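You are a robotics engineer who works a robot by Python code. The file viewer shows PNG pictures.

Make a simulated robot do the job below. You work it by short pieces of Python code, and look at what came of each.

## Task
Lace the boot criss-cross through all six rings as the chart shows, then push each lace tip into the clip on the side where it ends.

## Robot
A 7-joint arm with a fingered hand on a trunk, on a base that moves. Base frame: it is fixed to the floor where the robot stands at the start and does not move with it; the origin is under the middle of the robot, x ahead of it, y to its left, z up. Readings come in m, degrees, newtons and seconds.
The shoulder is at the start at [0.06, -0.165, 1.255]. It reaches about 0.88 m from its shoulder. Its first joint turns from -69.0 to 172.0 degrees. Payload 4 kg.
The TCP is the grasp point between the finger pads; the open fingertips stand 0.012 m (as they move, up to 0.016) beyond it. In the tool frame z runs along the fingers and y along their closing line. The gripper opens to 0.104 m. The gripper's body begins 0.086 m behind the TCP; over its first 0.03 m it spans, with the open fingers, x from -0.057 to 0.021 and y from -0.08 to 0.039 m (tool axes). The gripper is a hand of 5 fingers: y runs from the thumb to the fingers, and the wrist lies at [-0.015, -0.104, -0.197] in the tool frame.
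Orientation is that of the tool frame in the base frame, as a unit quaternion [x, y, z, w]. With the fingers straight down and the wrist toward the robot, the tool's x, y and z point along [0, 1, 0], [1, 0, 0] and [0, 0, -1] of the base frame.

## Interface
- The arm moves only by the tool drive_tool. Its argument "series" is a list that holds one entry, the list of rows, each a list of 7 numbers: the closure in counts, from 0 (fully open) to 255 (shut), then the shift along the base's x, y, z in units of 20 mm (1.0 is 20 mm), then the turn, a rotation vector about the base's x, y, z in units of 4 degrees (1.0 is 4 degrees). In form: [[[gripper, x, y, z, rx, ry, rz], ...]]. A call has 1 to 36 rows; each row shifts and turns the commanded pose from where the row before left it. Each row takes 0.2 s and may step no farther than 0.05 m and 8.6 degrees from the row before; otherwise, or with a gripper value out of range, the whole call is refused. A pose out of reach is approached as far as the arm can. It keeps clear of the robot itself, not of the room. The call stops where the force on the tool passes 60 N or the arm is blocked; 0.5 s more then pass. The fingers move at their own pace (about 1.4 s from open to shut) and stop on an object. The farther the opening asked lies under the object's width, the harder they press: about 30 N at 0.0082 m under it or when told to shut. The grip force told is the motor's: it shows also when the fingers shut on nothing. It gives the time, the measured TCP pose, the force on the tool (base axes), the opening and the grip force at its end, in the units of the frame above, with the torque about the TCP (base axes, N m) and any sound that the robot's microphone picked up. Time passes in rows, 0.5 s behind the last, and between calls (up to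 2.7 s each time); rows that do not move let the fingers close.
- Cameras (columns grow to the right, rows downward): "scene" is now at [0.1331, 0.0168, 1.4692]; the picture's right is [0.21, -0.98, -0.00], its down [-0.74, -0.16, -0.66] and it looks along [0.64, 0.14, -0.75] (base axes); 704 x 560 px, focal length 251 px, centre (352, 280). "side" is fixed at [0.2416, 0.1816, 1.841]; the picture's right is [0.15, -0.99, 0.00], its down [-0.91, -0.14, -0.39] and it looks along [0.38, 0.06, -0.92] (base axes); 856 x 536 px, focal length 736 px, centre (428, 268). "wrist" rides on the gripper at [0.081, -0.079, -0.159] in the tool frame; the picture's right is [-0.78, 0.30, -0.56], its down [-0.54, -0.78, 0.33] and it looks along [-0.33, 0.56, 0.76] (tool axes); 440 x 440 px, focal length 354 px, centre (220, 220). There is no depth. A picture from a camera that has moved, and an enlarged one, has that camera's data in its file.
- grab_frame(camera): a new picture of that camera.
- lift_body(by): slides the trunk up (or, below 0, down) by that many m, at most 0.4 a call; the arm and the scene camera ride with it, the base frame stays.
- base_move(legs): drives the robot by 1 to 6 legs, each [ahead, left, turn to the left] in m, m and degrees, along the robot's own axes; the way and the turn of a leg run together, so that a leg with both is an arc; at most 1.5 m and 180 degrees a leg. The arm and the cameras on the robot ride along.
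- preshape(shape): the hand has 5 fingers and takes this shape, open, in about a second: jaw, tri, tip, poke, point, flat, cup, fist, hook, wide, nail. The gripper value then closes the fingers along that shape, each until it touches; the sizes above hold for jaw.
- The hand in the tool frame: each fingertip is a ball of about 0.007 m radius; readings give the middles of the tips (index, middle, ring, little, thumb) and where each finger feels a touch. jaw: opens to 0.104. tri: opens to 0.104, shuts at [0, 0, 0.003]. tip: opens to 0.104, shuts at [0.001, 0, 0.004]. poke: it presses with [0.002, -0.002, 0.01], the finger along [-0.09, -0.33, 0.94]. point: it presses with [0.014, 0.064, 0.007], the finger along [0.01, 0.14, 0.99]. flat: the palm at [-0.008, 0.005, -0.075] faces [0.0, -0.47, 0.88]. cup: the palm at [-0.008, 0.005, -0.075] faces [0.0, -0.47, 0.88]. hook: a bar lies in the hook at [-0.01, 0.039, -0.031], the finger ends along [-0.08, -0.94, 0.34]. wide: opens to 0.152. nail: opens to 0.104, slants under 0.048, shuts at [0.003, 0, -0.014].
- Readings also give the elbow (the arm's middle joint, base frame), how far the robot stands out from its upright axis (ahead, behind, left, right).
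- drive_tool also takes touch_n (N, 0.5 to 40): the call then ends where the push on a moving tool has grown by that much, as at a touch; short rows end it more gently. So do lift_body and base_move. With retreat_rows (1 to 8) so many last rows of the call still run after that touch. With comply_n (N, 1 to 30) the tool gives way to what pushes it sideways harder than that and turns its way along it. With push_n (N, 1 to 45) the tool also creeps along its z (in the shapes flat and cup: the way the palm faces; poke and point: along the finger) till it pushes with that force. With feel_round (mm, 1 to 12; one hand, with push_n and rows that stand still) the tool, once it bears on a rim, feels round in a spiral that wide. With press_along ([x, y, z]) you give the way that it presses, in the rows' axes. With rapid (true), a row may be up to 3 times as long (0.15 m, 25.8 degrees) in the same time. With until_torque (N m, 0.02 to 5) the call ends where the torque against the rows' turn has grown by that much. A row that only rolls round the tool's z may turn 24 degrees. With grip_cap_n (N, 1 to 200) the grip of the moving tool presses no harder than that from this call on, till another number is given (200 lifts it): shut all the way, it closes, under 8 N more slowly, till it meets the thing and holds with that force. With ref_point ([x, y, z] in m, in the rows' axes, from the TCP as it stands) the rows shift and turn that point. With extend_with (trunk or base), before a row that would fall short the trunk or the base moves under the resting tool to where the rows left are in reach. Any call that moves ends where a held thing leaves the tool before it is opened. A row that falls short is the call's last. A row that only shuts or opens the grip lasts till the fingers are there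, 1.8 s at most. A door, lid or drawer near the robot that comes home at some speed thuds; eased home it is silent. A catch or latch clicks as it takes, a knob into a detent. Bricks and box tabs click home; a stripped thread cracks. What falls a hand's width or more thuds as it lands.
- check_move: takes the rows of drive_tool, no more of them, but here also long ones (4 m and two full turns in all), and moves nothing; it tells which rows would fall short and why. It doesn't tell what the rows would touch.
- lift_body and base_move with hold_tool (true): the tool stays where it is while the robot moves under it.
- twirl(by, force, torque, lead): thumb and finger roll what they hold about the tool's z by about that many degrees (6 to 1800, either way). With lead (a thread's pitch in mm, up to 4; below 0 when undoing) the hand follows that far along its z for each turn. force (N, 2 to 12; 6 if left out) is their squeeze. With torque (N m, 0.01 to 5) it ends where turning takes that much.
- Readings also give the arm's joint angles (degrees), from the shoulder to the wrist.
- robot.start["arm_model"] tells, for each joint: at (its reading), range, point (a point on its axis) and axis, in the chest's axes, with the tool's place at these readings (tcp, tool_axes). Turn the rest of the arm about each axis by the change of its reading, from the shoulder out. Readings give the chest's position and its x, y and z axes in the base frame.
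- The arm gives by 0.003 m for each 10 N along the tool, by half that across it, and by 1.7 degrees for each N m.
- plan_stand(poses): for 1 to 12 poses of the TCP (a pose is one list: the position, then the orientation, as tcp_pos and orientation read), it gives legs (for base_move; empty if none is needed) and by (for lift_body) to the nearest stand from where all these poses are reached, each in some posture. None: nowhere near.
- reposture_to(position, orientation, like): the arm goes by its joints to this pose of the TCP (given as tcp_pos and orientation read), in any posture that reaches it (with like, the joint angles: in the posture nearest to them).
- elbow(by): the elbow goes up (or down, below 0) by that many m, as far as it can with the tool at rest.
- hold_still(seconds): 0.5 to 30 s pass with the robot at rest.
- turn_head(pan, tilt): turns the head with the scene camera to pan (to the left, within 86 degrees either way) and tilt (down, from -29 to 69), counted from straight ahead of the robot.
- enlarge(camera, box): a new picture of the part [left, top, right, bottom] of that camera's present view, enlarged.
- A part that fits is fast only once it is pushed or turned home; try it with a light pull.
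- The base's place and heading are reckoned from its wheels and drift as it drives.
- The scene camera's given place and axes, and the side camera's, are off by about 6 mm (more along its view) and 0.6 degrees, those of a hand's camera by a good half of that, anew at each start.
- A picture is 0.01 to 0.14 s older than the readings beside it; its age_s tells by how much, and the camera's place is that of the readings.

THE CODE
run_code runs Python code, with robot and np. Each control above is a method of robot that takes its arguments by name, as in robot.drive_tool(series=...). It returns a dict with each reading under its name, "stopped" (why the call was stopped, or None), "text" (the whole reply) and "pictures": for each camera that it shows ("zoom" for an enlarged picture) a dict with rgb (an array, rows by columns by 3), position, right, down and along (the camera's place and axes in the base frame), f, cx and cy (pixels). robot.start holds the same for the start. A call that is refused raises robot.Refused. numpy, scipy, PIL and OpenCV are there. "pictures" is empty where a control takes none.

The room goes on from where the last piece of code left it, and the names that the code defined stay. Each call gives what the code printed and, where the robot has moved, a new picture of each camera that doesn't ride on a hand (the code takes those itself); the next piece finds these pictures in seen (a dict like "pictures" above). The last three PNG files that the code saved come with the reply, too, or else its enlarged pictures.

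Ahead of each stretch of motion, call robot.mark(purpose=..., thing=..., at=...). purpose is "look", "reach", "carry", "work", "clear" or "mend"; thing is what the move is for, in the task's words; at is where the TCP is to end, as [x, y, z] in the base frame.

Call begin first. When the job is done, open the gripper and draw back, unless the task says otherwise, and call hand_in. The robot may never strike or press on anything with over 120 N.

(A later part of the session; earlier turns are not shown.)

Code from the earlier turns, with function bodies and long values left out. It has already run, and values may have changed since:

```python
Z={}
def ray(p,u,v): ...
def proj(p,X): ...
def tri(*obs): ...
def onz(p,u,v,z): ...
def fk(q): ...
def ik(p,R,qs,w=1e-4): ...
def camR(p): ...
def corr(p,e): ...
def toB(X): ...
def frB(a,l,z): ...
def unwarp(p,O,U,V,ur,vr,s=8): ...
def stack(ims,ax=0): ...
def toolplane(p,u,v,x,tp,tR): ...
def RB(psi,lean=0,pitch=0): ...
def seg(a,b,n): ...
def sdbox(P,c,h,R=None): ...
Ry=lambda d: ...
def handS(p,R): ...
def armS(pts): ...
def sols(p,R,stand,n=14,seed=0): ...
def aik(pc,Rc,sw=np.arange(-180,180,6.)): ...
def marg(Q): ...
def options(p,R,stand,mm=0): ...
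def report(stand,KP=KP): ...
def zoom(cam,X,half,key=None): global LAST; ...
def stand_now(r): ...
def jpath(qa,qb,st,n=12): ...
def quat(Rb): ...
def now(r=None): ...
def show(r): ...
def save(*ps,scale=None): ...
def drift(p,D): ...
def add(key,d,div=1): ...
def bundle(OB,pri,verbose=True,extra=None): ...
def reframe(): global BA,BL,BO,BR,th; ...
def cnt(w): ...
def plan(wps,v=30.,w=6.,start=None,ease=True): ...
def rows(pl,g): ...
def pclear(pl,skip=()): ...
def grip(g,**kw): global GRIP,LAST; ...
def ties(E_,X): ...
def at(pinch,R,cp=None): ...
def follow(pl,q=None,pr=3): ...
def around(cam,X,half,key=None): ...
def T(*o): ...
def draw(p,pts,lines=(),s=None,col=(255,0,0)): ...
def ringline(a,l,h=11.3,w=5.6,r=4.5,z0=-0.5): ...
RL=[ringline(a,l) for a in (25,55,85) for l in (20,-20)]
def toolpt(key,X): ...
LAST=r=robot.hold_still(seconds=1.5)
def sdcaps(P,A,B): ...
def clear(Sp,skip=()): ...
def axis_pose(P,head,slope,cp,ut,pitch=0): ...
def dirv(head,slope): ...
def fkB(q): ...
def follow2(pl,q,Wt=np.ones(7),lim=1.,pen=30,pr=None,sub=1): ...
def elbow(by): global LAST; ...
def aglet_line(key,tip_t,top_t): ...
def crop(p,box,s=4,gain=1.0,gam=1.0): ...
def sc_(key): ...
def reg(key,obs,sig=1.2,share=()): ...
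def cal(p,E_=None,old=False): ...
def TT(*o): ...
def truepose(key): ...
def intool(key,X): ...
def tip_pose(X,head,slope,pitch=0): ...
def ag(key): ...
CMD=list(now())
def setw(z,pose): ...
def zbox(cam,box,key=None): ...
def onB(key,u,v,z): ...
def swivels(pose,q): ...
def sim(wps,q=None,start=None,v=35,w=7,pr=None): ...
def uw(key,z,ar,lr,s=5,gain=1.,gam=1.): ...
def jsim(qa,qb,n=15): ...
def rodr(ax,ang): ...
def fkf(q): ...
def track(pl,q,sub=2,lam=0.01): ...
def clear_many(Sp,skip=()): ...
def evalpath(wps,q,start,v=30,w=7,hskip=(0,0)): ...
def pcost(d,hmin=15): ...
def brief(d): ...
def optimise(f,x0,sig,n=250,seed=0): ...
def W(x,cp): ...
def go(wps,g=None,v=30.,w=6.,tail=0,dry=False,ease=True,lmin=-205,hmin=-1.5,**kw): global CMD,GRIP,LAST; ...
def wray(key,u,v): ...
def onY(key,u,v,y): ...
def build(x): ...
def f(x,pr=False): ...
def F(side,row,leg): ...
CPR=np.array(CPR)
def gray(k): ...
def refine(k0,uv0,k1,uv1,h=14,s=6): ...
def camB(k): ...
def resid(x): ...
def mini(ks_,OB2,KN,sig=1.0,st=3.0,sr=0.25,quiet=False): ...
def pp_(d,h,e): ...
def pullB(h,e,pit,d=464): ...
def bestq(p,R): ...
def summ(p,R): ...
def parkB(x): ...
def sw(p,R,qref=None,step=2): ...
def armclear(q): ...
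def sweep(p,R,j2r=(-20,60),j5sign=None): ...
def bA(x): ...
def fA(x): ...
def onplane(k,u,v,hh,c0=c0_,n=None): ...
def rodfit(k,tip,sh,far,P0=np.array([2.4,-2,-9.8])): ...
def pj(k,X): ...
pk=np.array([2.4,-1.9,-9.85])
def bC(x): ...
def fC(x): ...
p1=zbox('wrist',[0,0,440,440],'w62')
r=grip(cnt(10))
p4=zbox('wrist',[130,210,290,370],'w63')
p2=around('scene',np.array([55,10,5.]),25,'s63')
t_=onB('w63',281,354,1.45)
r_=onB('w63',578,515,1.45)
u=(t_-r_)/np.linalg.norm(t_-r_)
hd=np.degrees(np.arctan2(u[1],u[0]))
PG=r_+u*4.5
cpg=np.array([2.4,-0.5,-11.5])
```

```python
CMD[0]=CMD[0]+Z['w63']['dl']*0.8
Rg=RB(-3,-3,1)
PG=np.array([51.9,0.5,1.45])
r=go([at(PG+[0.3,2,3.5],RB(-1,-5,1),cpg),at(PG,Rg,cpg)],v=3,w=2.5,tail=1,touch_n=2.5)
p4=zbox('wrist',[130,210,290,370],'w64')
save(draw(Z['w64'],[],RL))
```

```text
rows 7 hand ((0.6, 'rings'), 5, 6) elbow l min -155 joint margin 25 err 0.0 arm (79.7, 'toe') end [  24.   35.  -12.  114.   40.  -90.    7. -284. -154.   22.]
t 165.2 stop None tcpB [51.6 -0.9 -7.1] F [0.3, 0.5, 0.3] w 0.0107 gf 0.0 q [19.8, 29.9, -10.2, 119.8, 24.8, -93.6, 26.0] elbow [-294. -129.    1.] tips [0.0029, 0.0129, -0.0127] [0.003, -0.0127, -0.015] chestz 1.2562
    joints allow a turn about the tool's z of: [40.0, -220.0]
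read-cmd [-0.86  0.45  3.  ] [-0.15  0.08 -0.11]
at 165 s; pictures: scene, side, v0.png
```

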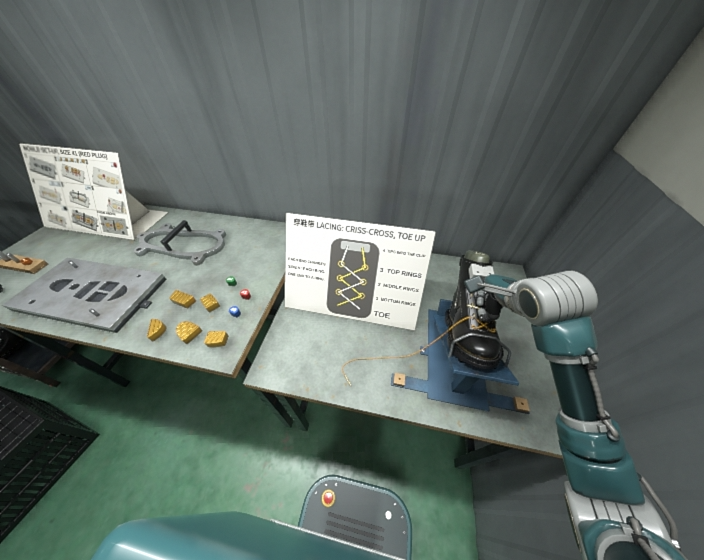

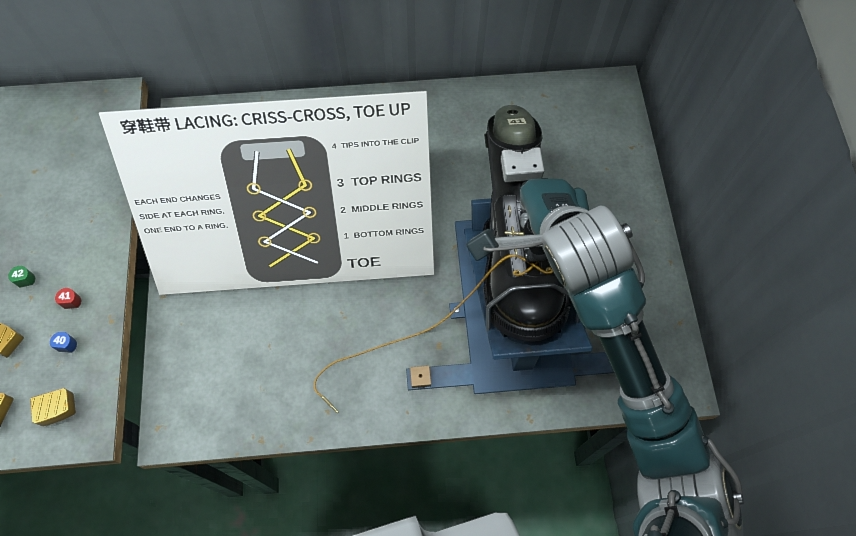

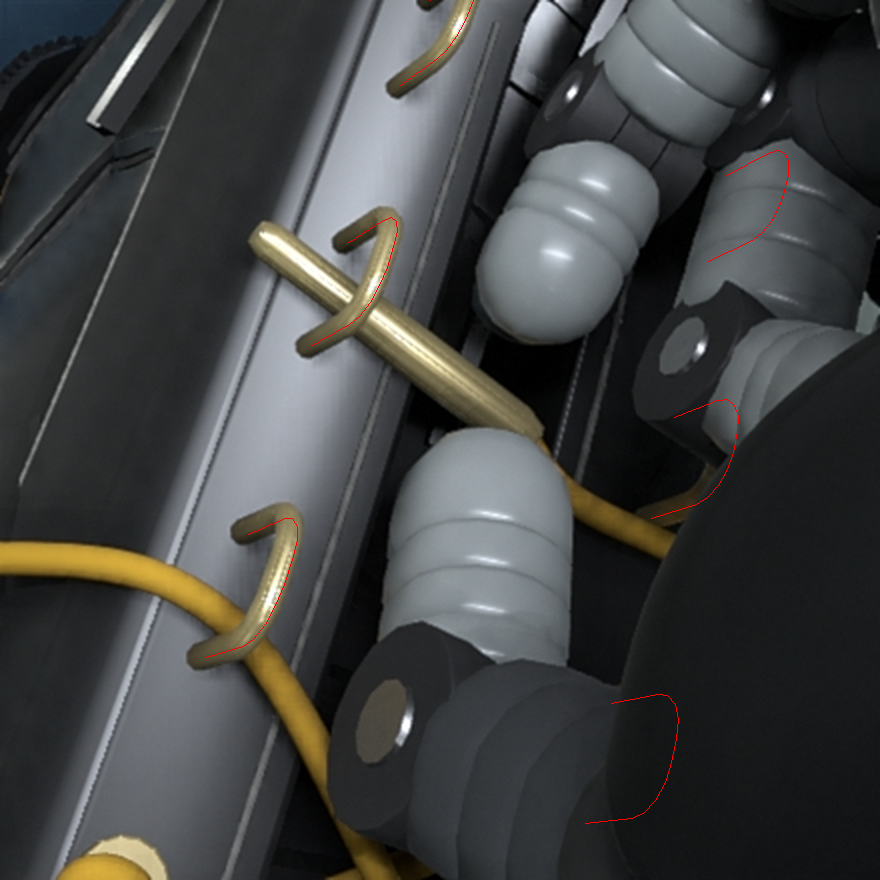

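```python
reg('w64',[(F('L',1,'f'),(196,658)),(F('L',1,'b'),(240,530)),(F('L',2,'f'),(305,348)),(F('L',2,'b'),(342,243)),(F('L',3,'f'),(395,90))],sig=1.2)
t_=onB('w64',256,232,1.45); r_=onB('w64',538,430,1.45); print(t_,r_,intool('w64',t_),intool('w64',r_),np.linalg.norm(t_-r_))
print(truepose('w64')[0], 'reading',toB(np.array(LAST['tcp_pos'])))
```

```text
w64 shift [-0.1  -0.3   1.05] res [ 2.6 -1.   0.7  3.9 -0.  -1.8 -2.1  1.2 -1.4 -2.7]
[56.5 29.   1.4] [51.8 -4.9  1.4] [31.3052  2.6711 -8.8246] [ -2.7449  -0.2478 -10.6602] 34.224260401066374
[52.4031 -1.628  -9.096 ] reading [51.6455 -0.8752 -7.1477]
at 165 s; pictures: none, as the robot has not moved
```

```python
CMD[0]=CMD[0]+Z['w64']['dl']
p0,R0=CMD
r=go([(p0+np.array([0.2,-0.6,-1.6]),R0)],v=1,w=2,tail=0,hmin=-3.5,touch_n=2.5,ease=False)
r=grip(255,grip_cap_n=5)
p4=zbox('wrist',[130,210,290,370],'w65')
save(p4)
```

```text
rows 2 hand ((-0.4, 'rings'), 1, 2) elbow l min -135 joint margin 22 err 0.1 arm (75.6, 'toe') end [  21.   31.  -12.  118.   26.  -93.   23. -290. -135.    5.]
t 165.8 stop None tcpB [50.7 -2.6 -9.8] F [-0.6, 0.1, 1.0] w 0.0107 gf 0.1 q [19.4, 30.1, -10.0, 119.6, 24.9, -93.1, 25.9] elbow [-295. -130.    0.] tips [0.0029, 0.0129, -0.0127] [0.003, -0.0127, -0.015] chestz 1.2561
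    joints allow a turn about the tool's z of: [40.0, -210.0]
read-cmd [-1.91 -0.37  0.85] [-0.15  0.08 -0.11]
t 166.9 stop None tcpB [50.8 -2.5 -9.5] F [0.7, 0.6, 0.6] w 0.0015 gf 5.1 q [19.5, 30.0, -10.0, 119.6, 24.9, -93.2, 25.9] elbow [-295. -130.    0.] tips [0.0049, 0.0053, -0.0135] [0.0027, -0.0092, -0.016] chestz 1.2561
    mean force: [0.0, -0.17, 0.22]
    touch: [[0.0025, 0.0003, -0.0096], -, -, -, [-0.0001, -0.0045, -0.0082]]
    joints allow a turn about the tool's z of: [40.0, -210.0]
at 167 s; pictures: scene, side, v0.png
```

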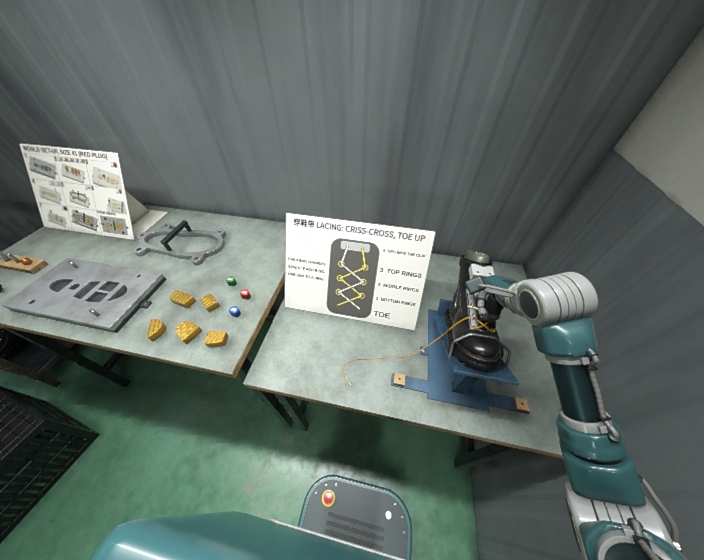

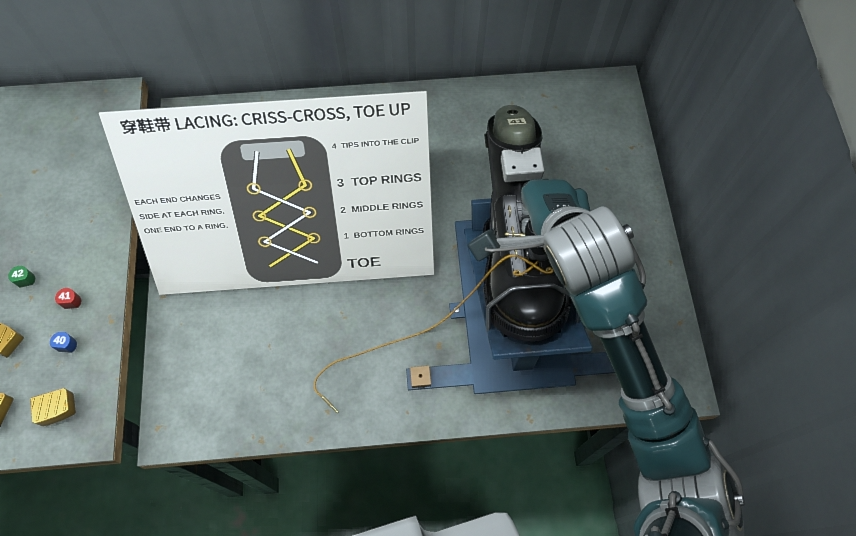

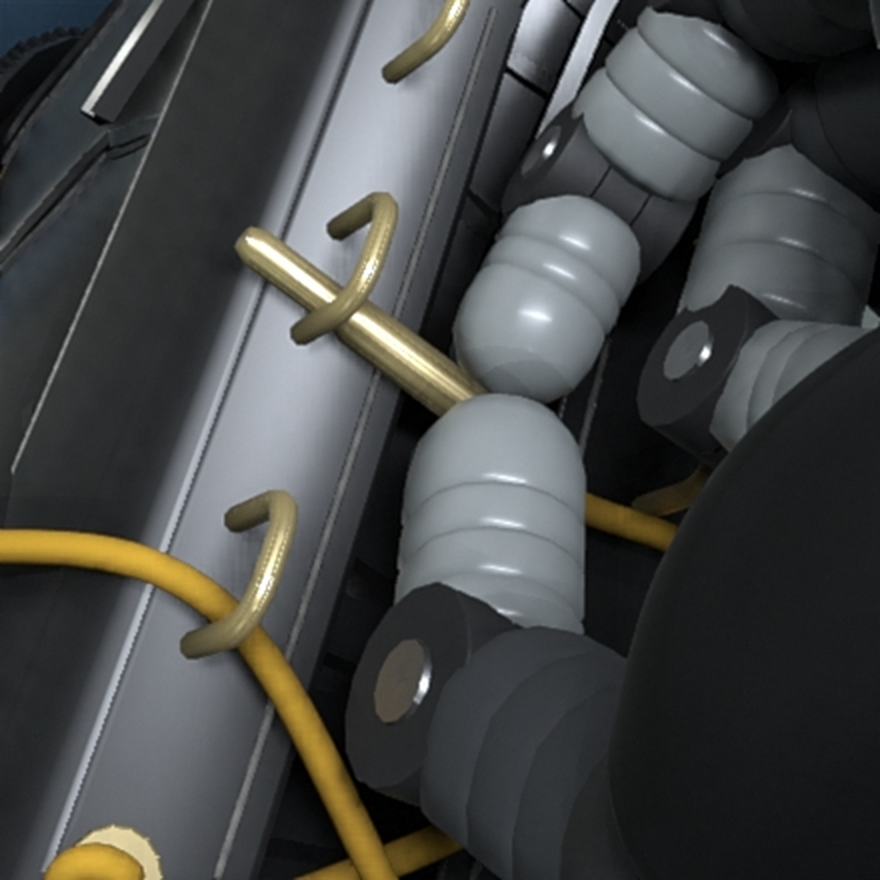

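```python
robot.mark(purpose="work", thing="lace tip through the left middle ring", at=[float(v) for v in frB(56,8,-5)])
Cl2=np.array([54.6,20,4.4])
r=go([tip_pose(Cl2+d_*dirv(h_,s_),h_,s_,pi_) for d_,h_,s_,pi_ in [(10.5,84,2,1),(14,85,2,1)]],v=2.5,w=2.5,tail=0,hmin=-2)
p4=zbox('wrist',[130,210,290,370],'w66')
save(draw(Z['w66'],[],RL))
```

```text
rows 8 hand ((-0.0, 'rings'), 0, 8) elbow l min -134 joint margin 22 err 0.1 arm (75.4, 'toe') end [  19.   28.   -7.  118.   26.  -93.   29. -296. -122.   -5.]
t 168.9 stop None tcpB [55.3  4.2 -3.5] F [0.5, -0.5, 0.7] w 0.0 gf 4.9 q [18.1, 27.1, -5.9, 119.9, 25.7, -92.9, 31.7] elbow [-300. -115.   -8.] tips [0.005, 0.005, -0.0133] [0.0029, -0.0103, -0.0145] chestz 1.2562
    touch: [[0.001, -0.0006, -0.01], -, -, -, [0.0018, -0.004, -0.0096]]
    joints allow a turn about the tool's z of: [40.0, -220.0]
read-cmd [0.11 1.18 1.57] [-0.03  0.48 -0.12]
at 169 s; pictures: scene, side, v0.png
```

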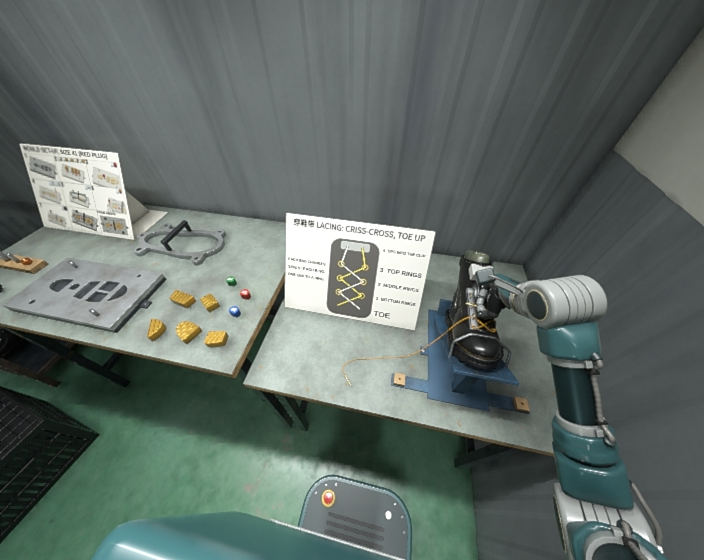

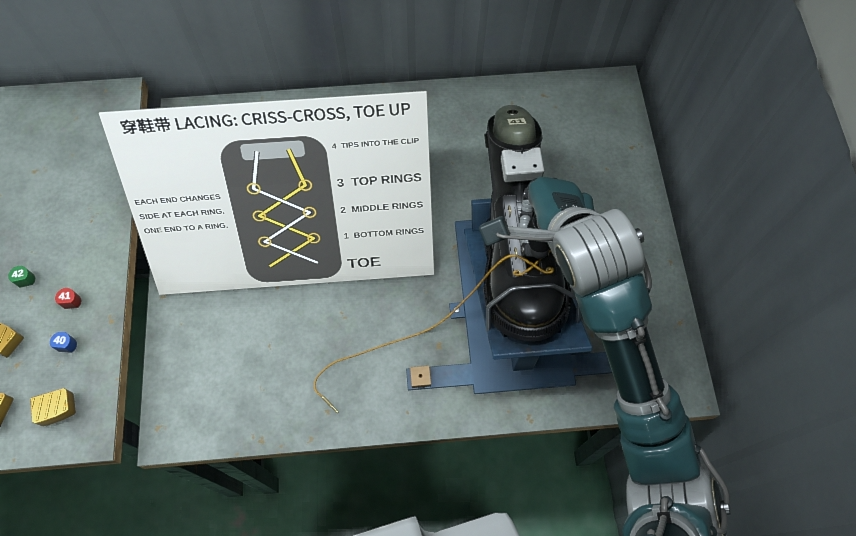

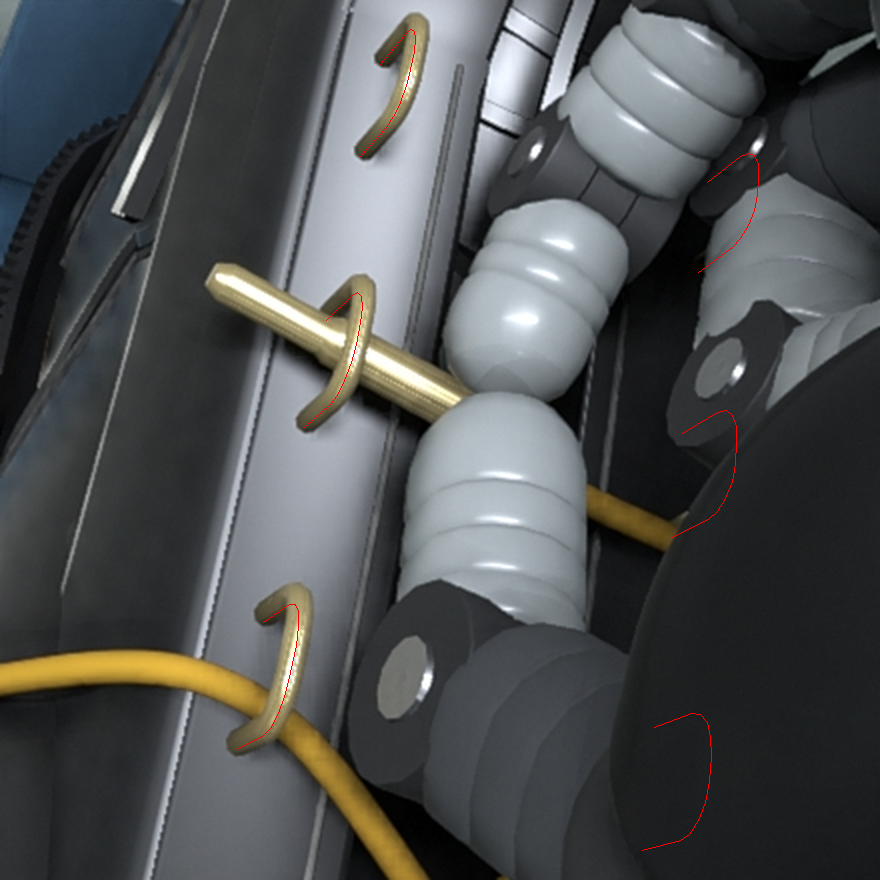

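```python
reg('w66',[(F('L',1,'f'),(236,743)),(F('L',1,'b'),(265,612)),(F('L',2,'f'),(307,421)),(F('L',3,'f'),(365,149)),(F('L',3,'b'),(384,55))])
rodfit('w66',(211,275),(335,340),(445,398))
p2=around('scene',np.array([55,15,5.]),25,'s66')
for z in (3,5,7): print(z,onB('w66',211,275,z),onB('w66',335,340,z))
p,R=truepose('w66'); print(p+R@pk)
save(p2)
```

```text
w66 shift [-0.39 -0.28 -1.15] res [ 3.1 -0.9  0.7  2.6 -0.6 -1.9 -1.9 -1.5 -2.   1.9]
y -6 tip [ 35.3  -6.  -14.3] u [ 0.984 -0.125 -0.131] L 33.4 tip-sh 14.22
y -5 tip [ 34.6  -5.  -12.2] u [ 0.993 -0.098 -0.071] L 32.4 tip-sh 13.91
y -4 tip [ 33.9  -4.  -10.1] u [ 0.998 -0.069 -0.007] L 31.6 tip-sh 13.66
y -3 tip [33.3 -3.  -8. ] u [ 0.998 -0.038  0.059] L 30.9 tip-sh 13.47
y -2 tip [32.6 -2.  -6. ] u [ 0.992 -0.006  0.129] L 30.4 tip-sh 13.35
y -1 tip [31.9 -1.  -3.9] u [0.98  0.028 0.199] L 30.1 tip-sh 13.31
y 0 tip [31.2  0.  -1.8] u [0.961 0.061 0.269] L 30.0 tip-sh 13.35
y 1 tip [30.6  1.   0.3] u [0.937 0.094 0.337] L 30.1 tip-sh 13.48
y 2 tip [29.9  2.   2.3] u [0.907 0.126 0.402] L 30.3 tip-sh 13.69
P [ 2.411  -1.8314 -9.8778]
3 [59.  32.9  3. ] [56.5 19.8  3. ]
5 [58.1 33.3  5. ] [55.6 20.3  5. ]
7 [57.1 33.7  7. ] [54.7 20.9  7. ]
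[52.7873  3.514   3.8175]
at 169 s; pictures: v0.png
```

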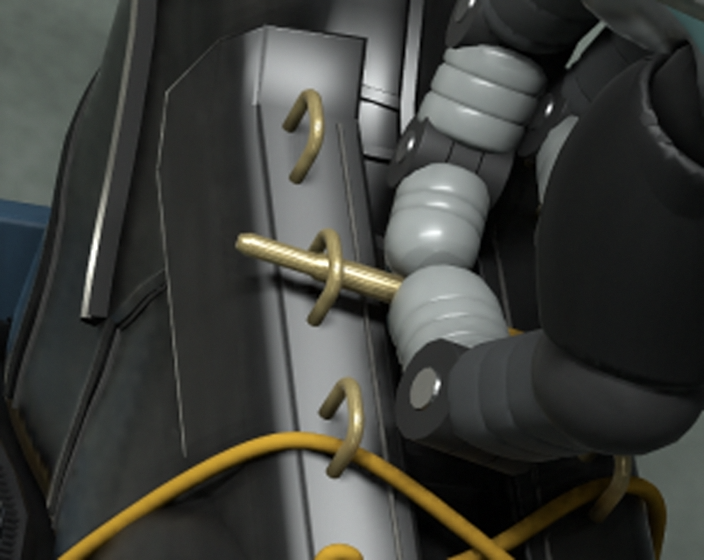

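```python
CMD[0]=CMD[0]+Z['w66']['dl']*0.8
TIPt=np.array([32.5,-2,-6.]); UT=(TIPt-pk)/np.linalg.norm(TIPt-pk)
Cl2=np.array([54.8,20,4.0])
w=[tip_pose(Cl2+d_*dirv(h_,s_),h_,s_,pi_) for d_,h_,s_,pi_ in [(16,84,0,1),(19.3,87,2,1)]]
print([np.round(p+R@pk,1) for p,R in w])
r=go(w,v=2,w=2.5,tail=0,hmin=-1)
p4=zbox('wrist',[130,210,290,370],'w67')
save(draw(Z['w67'],[],RL))
```

```text
[array([53.3,  5.7,  4. ]), array([54.2,  9. ,  4.4])]
rows 6 hand ((1.7, 'rings'), 0, 6) elbow l min -129 joint margin 21 err 0.1 arm (73.3, 'toe') end [  22.   30.  -12.  118.   27.  -94.   24. -285. -129.    4.]
t 170.4 stop None tcpB [55.9  9.  -3.6] F [0.0, -0.1, 0.3] w 0.0 gf 5.3 q [20.8, 28.8, -9.9, 119.0, 26.1, -93.8, 26.7] elbow [-288. -127.    1.] tips [0.005, 0.005, -0.0133] [0.0029, -0.0103, -0.0145] chestz 1.2561
    touch: [[0.0009, -0.0002, -0.0082], -, -, -, [0.0006, -0.0043, -0.0091]]
    joints allow a turn about the tool's z of: [40.0, -210.0]
read-cmd [-0.32  1.6   1.96] [-0.06  0.26  0.04]
at 170 s; pictures: scene, side, v0.png
```

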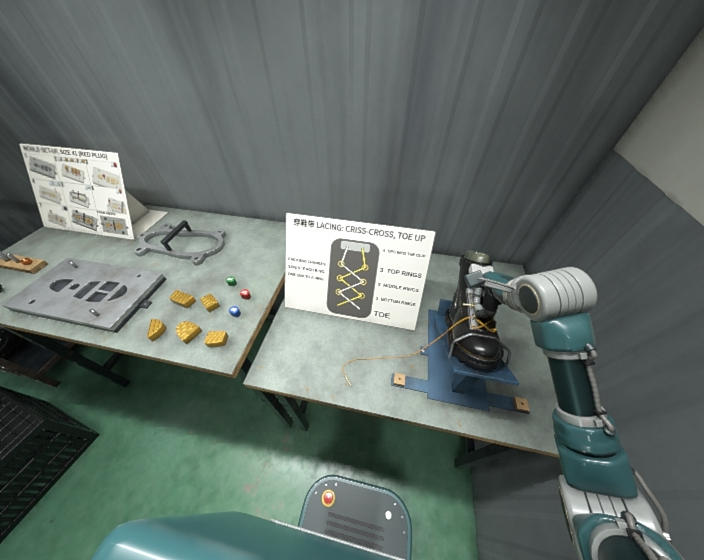

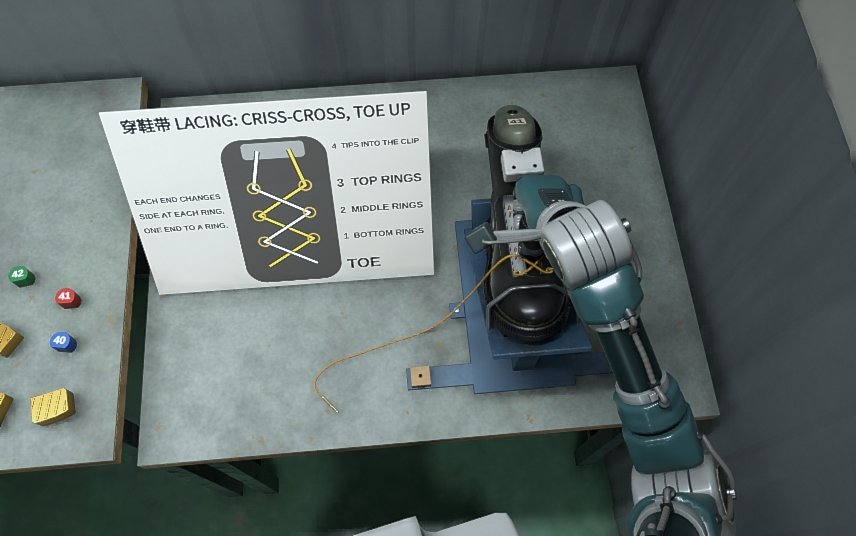

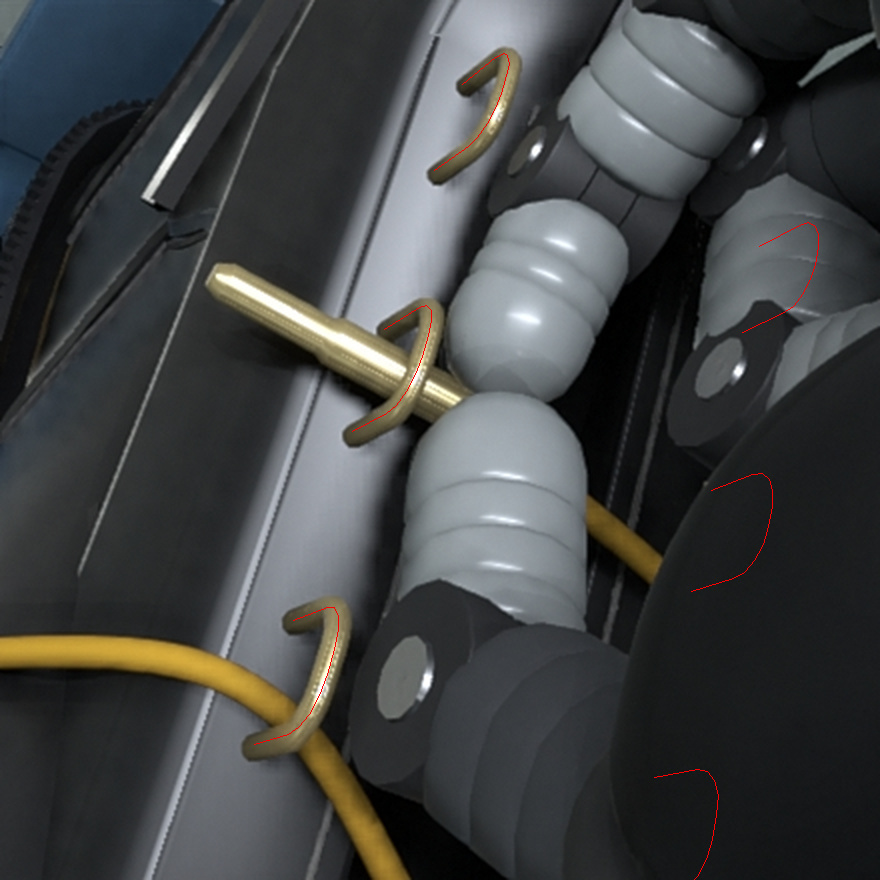

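```python
reg('w67',[(F('L',1,'f'),(251,749)),(F('L',1,'b'),(291,622)),(F('L',2,'f'),(352,437)),(F('L',2,'b'),(386,331)),(F('L',3,'f'),(436,177)),(F('L',3,'b'),(465,88))])
p,R=truepose('w67'); print(p+R@pk,p+R@TIPt)
for psi in (-3,0,3,6):
  for lean in (4,8,12):
    print(psi,lean,[ (pitch,clear(handS(*at(np.array([55,30.5,-1.0]),RB(psi,lean,pitch),CPR)))) for pitch in (-2,0,2,4)])
```

```text
w67 shift [0.27 0.15 0.19] res [ 2.9 -0.6  1.8  2.7  0.3 -1.3 -1.3  1.9 -1.5 -2.6 -3.1 -0.5]
[54.4966  9.1292  4.5759] [56.0837 39.4145  3.5168]
-3 4 [(-2, (-3.0, 'rings')), (0, (-1.9, 'rings')), (2, (-0.9, 'rings')), (4, (-1.4, 'flapL'))]
-3 8 [(-2, (-2.4, 'rings')), (0, (-1.4, 'rings')), (2, (-0.4, 'flapL')), (4, (-1.0, 'flapL'))]
-3 12 [(-2, (-1.8, 'rings')), (0, (-0.7, 'rings')), (2, (-0.1, 'flapL')), (4, (-0.6, 'flapL'))]
0 4 [(-2, (-3.0, 'rings')), (0, (-2.8, 'rings')), (2, (-2.8, 'rings')), (4, (-2.8, 'rings'))]
0 8 [(-2, (-2.2, 'rings')), (0, (-2.0, 'rings')), (2, (-2.1, 'rings')), (4, (-2.1, 'rings'))]
0 12 [(-2, (-1.3, 'rings')), (0, (-1.3, 'rings')), (2, (-1.3, 'rings')), (4, (-1.4, 'flapL'))]
3 4 [(-2, (-4.6, 'rings')), (0, (-4.7, 'rings')), (2, (-4.7, 'rings')), (4, (-4.7, 'rings'))]
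3 8 [(-2, (-3.8, 'rings')), (0, (-3.9, 'rings')), (2, (-4.0, 'rings')), (4, (-4.0, 'rings'))]
3 12 [(-2, (-3.1, 'rings')), (0, (-3.1, 'rings')), (2, (-3.2, 'rings')), (4, (-3.2, 'rings'))]
6 4 [(-2, (-6.4, 'rings')), (0, (-6.5, 'rings')), (2, (-6.6, 'rings')), (4, (-6.6, 'rings'))]
6 8 [(-2, (-5.6, 'rings')), (0, (-5.8, 'rings')), (2, (-5.9, 'rings')), (4, (-5.9, 'rings'))]
6 12 [(-2, (-4.9, 'rings')), (0, (-5.0, 'rings')), (2, (-5.1, 'rings')), (4, (-5.1, 'rings'))]
at 170 s; pictures: none, as the robot has not moved
```

```python
def search(P,cp,psis,leans,pits,top=5):
    out=[]
    for psi in psis:
        for ln in leans:
            for pi_ in pits:
                c=clear(handS(*at(np.array(P,float),RB(psi,ln,pi_),cp))); out.append((c[0],psi,ln,pi_,c[1]))
    out.sort(key=lambda t:-t[0]); return out[:top]
for l in (30.5,31.5,32.5):
    for ln in (5,10,15):
        print(l,ln,search([55,l,-0.8],CPR,range(-10,2,1),[ln],range(-2,7,1),top=2))
```

```text
30.5 5 [(-0.3, -5, 5, 3, 'flapL'), (-0.4, -5, 5, 2, 'flapL')]
30.5 10 [(-0.0, -5, 10, 4, 'flapL'), (-0.0, -4, 10, 2, 'flapL')]
30.5 15 [(0.2, -6, 15, 6, 'flapL'), (0.2, -5, 15, 4, 'flapL')]
31.5 5 [(-0.1, -3, 5, 3, 'flapL'), (-0.2, -6, 5, 3, 'rings')]
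31.5 10 [(0.8, -5, 10, 4, 'flapL'), (0.7, -6, 10, 4, 'flapL')]
31.5 15 [(1.1, -5, 15, 5, 'flapL'), (1.1, -4, 15, 3, 'flapL')]
32.5 5 [(0.1, -2, 5, 4, 'flapL'), (-0.0, -6, 5, 6, 'rings')]
32.5 10 [(1.3, -6, 10, 6, 'rings'), (1.3, -5, 10, 4, 'rings')]
32.5 15 [(2.0, -4, 15, 3, 'flapL'), (1.9, -6, 15, 6, 'flapL')]
at 170 s; pictures: none, as the robot has not moved
```

```python
CMD[0]=CMD[0]+Z['w67']['dl']*0.8
p0,R0=CMD
robot.mark(purpose="reach", thing="lace tip outside the left middle ring", at=[float(x) for x in frB(56,28,-10)])
r=go([(p0+np.array([0,0.2,-1.5]),R0)],v=2,w=2,ease=False,hmin=-1)
r=grip(cnt(11))
p=zbox('wrist',[130,210,290,370],'w68')
p0,R0=CMD
R1=RB(-4.5,11,3.5)
wps=[(p0+np.array([0,-0.7,10.]),R0), at(np.array([55,18,21.5]),RB(-3,2,2),CPR), at(np.array([55,28.5,19.5]),RB(-4,8,3),CPR), at(np.array([55,31.5,9]),R1,CPR)]
r=go(wps,v=8,w=3,tail=1)
p2=zbox('wrist',[130,210,290,370],'w69')
save(p,draw(Z['w69'],[],RL))
```

```text
rows 1 hand ((1.1, 'flapL'), 0, 1) elbow l min -129 joint margin 21 err 0.2 arm (71.9, 'toe') end [  23.   30.  -13.  118.   25.  -94.   24. -281. -129.    6.]
t 170.9 stop None tcpB [55.8  8.8 -4. ] F [0.0, -0.1, 0.1] w 0.0 gf 4.9 q [20.6, 28.8, -9.8, 119.0, 26.1, -93.6, 26.7] elbow [-287. -125.   -0.] tips [0.0038, 0.0049, -0.014] [0.0029, -0.0103, -0.0145] chestz 1.2561
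    touch: [[0.0011, -0.0009, -0.0086], -, -, -, [0.0011, -0.0043, -0.0089]]
    joints allow a turn about the tool's z of: [40.0, -210.0]
read-cmd [-0.59  1.08  2.91] [ 0.04  0.33 -0.03]
t 172.4 stop None tcpB [55.8  8.6 -4.1] F [0.2, -0.3, -0.4] w 0.012 gf 0.0 q [20.6, 28.8, -9.8, 119.0, 26.1, -93.6, 26.7] elbow [-287. -125.   -0.] tips [0.003, 0.0134, -0.0137] [0.0029, -0.014, -0.0156] chestz 1.2561
    mean force: [0.04, -0.12, 0.01]
    joints allow a turn about the tool's z of: [40.0, -210.0]
rows 10 hand ((3.0, 'rings'), 0, 9) elbow l min -130 joint margin 12 err 0.2 arm (66.2, 'toe') end [  30.   28.  -29.  119.    7. -103.   26. -248. -115.   16.]
t 174.8 stop None tcpB [55.4 26.5 -0.7] F [-0.1, -0.4, 0.0] w 0.0121 gf 0.0 q [27.0, 27.5, -25.6, 120.8, 7.9, -101.9, 29.5] elbow [-260. -113.    9.] tips [0.0037, 0.013, -0.0125] [0.0029, -0.014, -0.0156] chestz 1.2561
    joints allow a turn about the tool's z of: [80.0, -230.0]
read-cmd [-1.11  0.13 -0.11] [-0.2   0.04 -0.17]
at 175 s; pictures: scene, side, v0.png, v1.png
```

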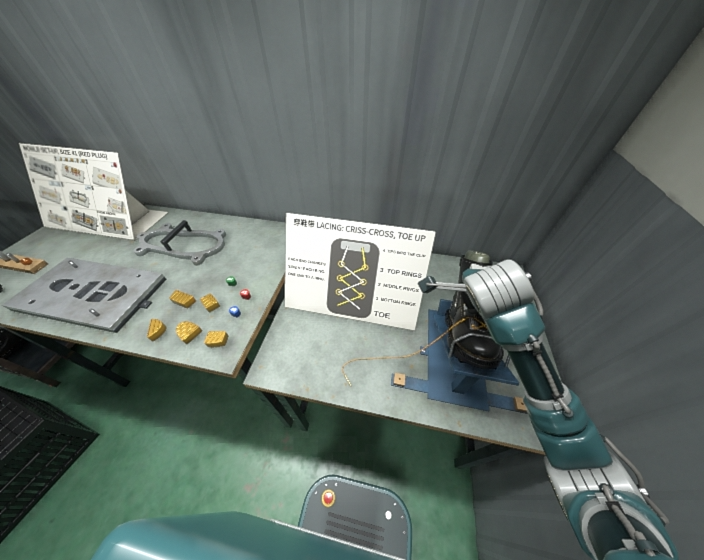

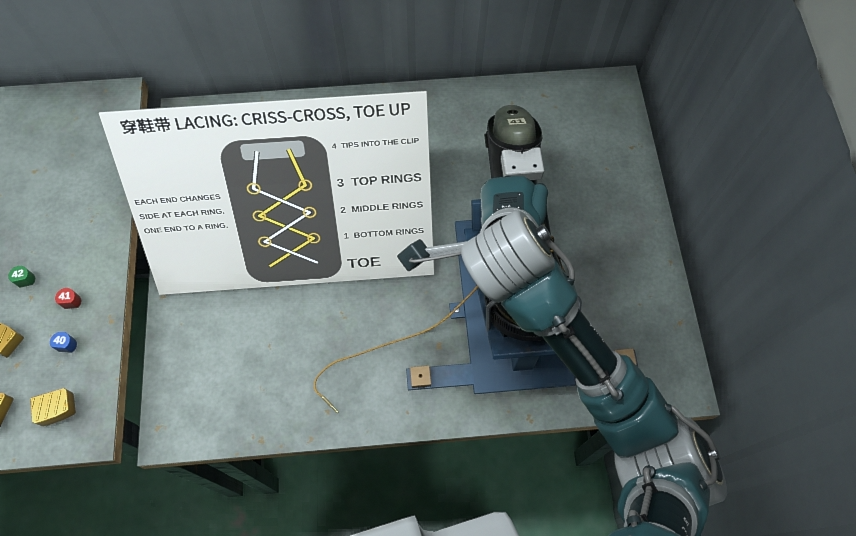

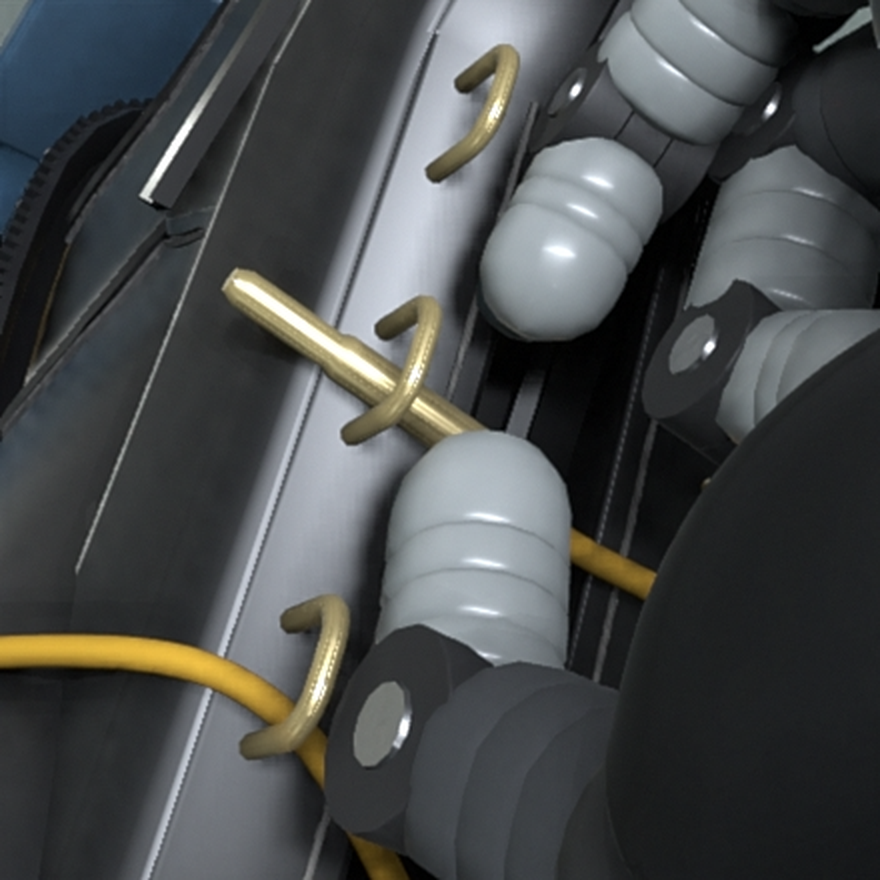

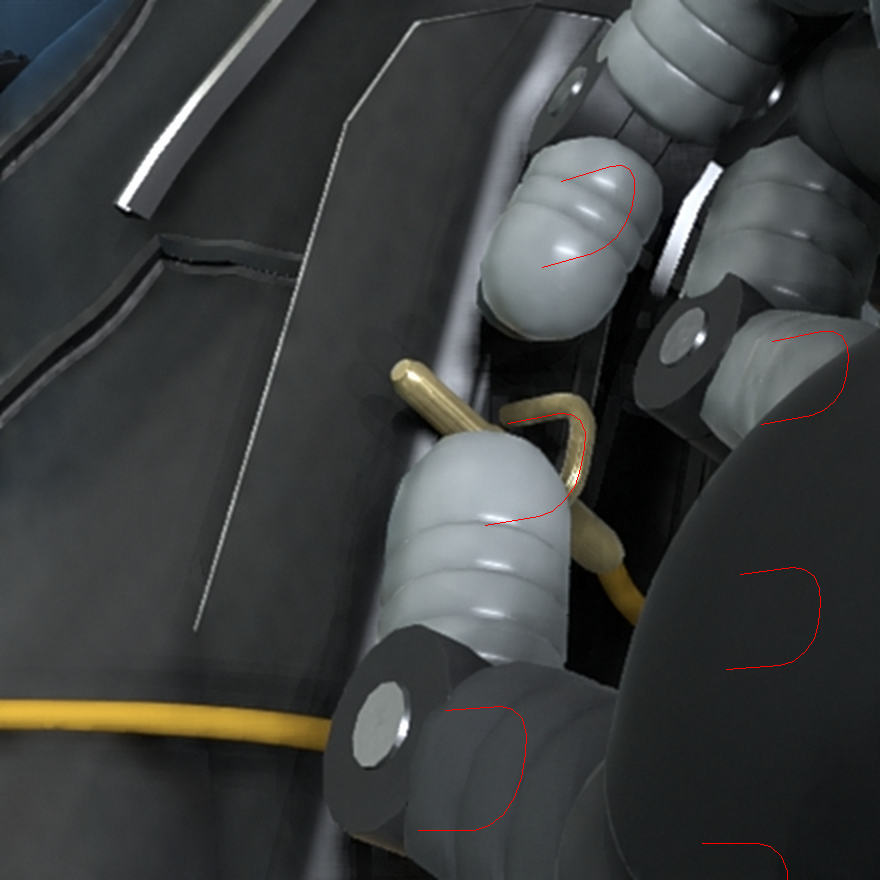

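```python
LM={'flapc':(33.2,35.0,-21.5),'strip':(93.8,34.5,-66.5),'ftop1':(107.1,34.4,-15.2),'ftop2':(94.8,34.1,-22.9)}
reg('w68',[(F('L',1,'f'),(248,747)),(F('L',1,'b'),(289,620)),(F('L',2,'f'),(350,435)),(F('L',2,'b'),(384,329)),(F('L',3,'f'),(434,175)),(F('L',3,'b'),(463,86))])
print('check',onB('w68',77,572,-21.5),onB('w68',141,196,-66.5))
print('aglet',onB('w68',229,280,1.45),onB('w68',335,352,1.45),onB('w68',450,430,1.45))
reg('w69',[(F('L',2,'b'),(508,413)),(LM['flapc'],(196,629)),(LM['strip'],(116,205)),(LM['ftop1'],(416,22)),(LM['ftop2'],(347,122))],sig=2)
print('aglet',onB('w69',399,371,1.45),onB('w69',612,566,1.45))
```

```text
w68 shift [ 0.08 -0.54  1.26] res [ 3.3 -0.2  1.4  3.   0.1 -1.3 -1.4  1.7 -1.3 -2.9 -2.8 -0.9]
check [ 33.5  34.9 -21.5] [ 95.3  34.2 -66.5]
aglet [57.3 36.9  1.4] [55.4 24.7  1.4] [53.3 11.   1.4]
w69 shift [-0.37 -1.67 -1.2 ] res [-1.6 -1.  -0.2  1.2  4.8  3.4 -1.9 -3.4 -0.4  0.2]
aglet [56.7 36.6  1.4] [50.9  2.6  1.4]
at 175 s; pictures: none, as the robot has not moved
```

```python
CMD[0]=CMD[0]+Z['w69']['dl']
R1=RB(-5,11,3.5)
r=go([at(np.array([56.1,31.0,-0.8]),R1,CPR)],v=3,w=2,tail=1,hmin=-2,touch_n=2)
p2=zbox('wrist',[130,210,290,370],'w70')
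save(draw(Z['w70'],[],RL))
```

```text
rows 6 hand ((0.2, 'rings'), 1, 5) elbow l min -116 joint margin 12 err 0.2 arm (61.8, 'toe') end [  29.   28.  -29.  118.    6. -102.   27. -253. -115.   13.]
t 176.2 stop None tcpB [55.9 27.2 -7.8] F [-0.4, 0.3, 0.3] w 0.0121 gf 0.0 q [26.2, 27.3, -26.0, 120.1, 7.0, -100.9, 30.0] elbow [-258. -114.    6.] tips [0.0037, 0.013, -0.0125] [0.0029, -0.014, -0.0156] chestz 1.2562
    joints allow a turn about the tool's z of: [80.0, -230.0]
read-cmd [-1.68  1.34  2.59] [-0.1   0.06 -0.15]
at 176 s; pictures: scene, side, v0.png
```

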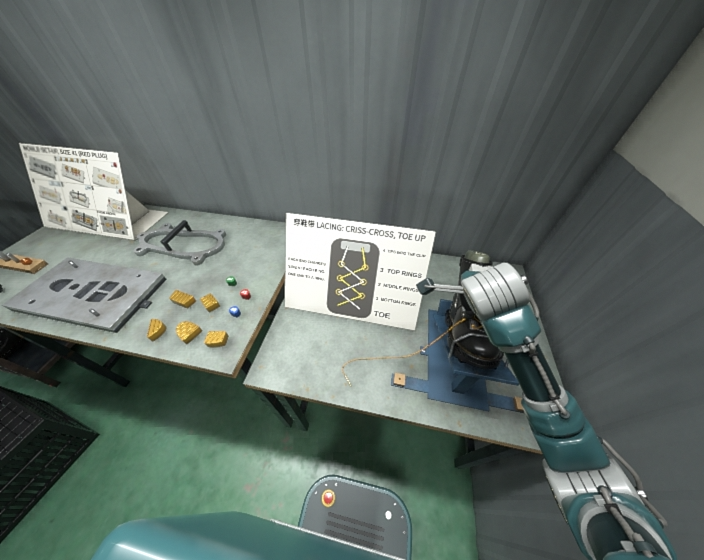

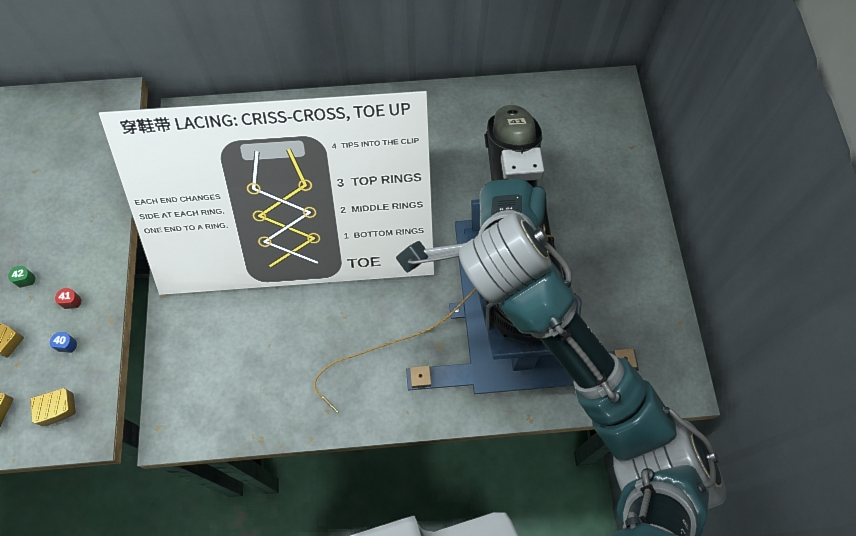

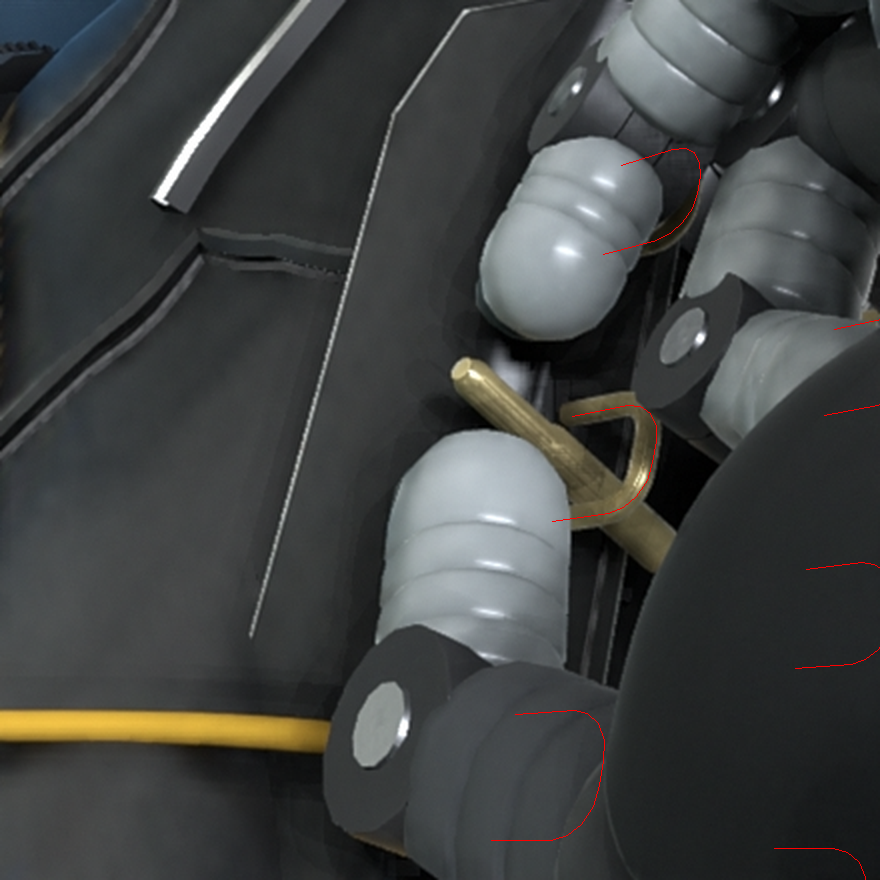

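```python
reg('w70',[(F('L',2,'b'),(569,413)),(LM['flapc'],(251,635)),(LM['strip'],(152,199)),(LM['ftop1'],(465,10)),(LM['ftop2'],(395,115))],sig=2)
p,R=truepose('w70'); t_=onB('w70',461,369,1.45); s_=onB('w70',548,443,1.45)
print('pocket pic',p+R@CPR,'read',toB(np.array(LAST['tcp_pos']))+R@CPR,'tip',t_,intool('w70',t_),intool('w70',s_))
```

```text
w70 shift [-0.38 -0.61  0.31] res [-1.9 -2.   0.7  3.1  5.7  3.8 -2.8 -3.3 -1.  -1.5]
pocket pic [55.7164 30.3896 -0.4876] read [54.4223 32.341   1.7895] tip [56.9 36.5  1.4] [  8.7246  -0.5395 -13.4919] [ -4.0423  -1.1076 -11.0457]
at 176 s; pictures: none, as the robot has not moved
```

```python
r=grip(255,grip_cap_n=5)
p2=zbox('wrist',[130,210,290,370],'w71')
save(p2)
```

```text
t 177.7 stop None tcpB [57.6 27.9 -9.4] F [0.9, 1.0, 0.5] w 0.0 gf 5.1 q [26.2, 27.3, -26.0, 120.0, 7.0, -100.7, 30.0] elbow [-258. -114.    6.] tips [0.0038, 0.0037, -0.0134] [0.0034, -0.0089, -0.0149] chestz 1.2561
    mean force: [-0.09, 0.12, -0.09]
    touch: [[0.0016, -0.001, -0.0086], -, -, -, [0.0015, -0.0037, -0.0091]]
    joints allow a turn about the tool's z of: [80.0, -230.0]
at 178 s; pictures: scene, side, v0.png
```

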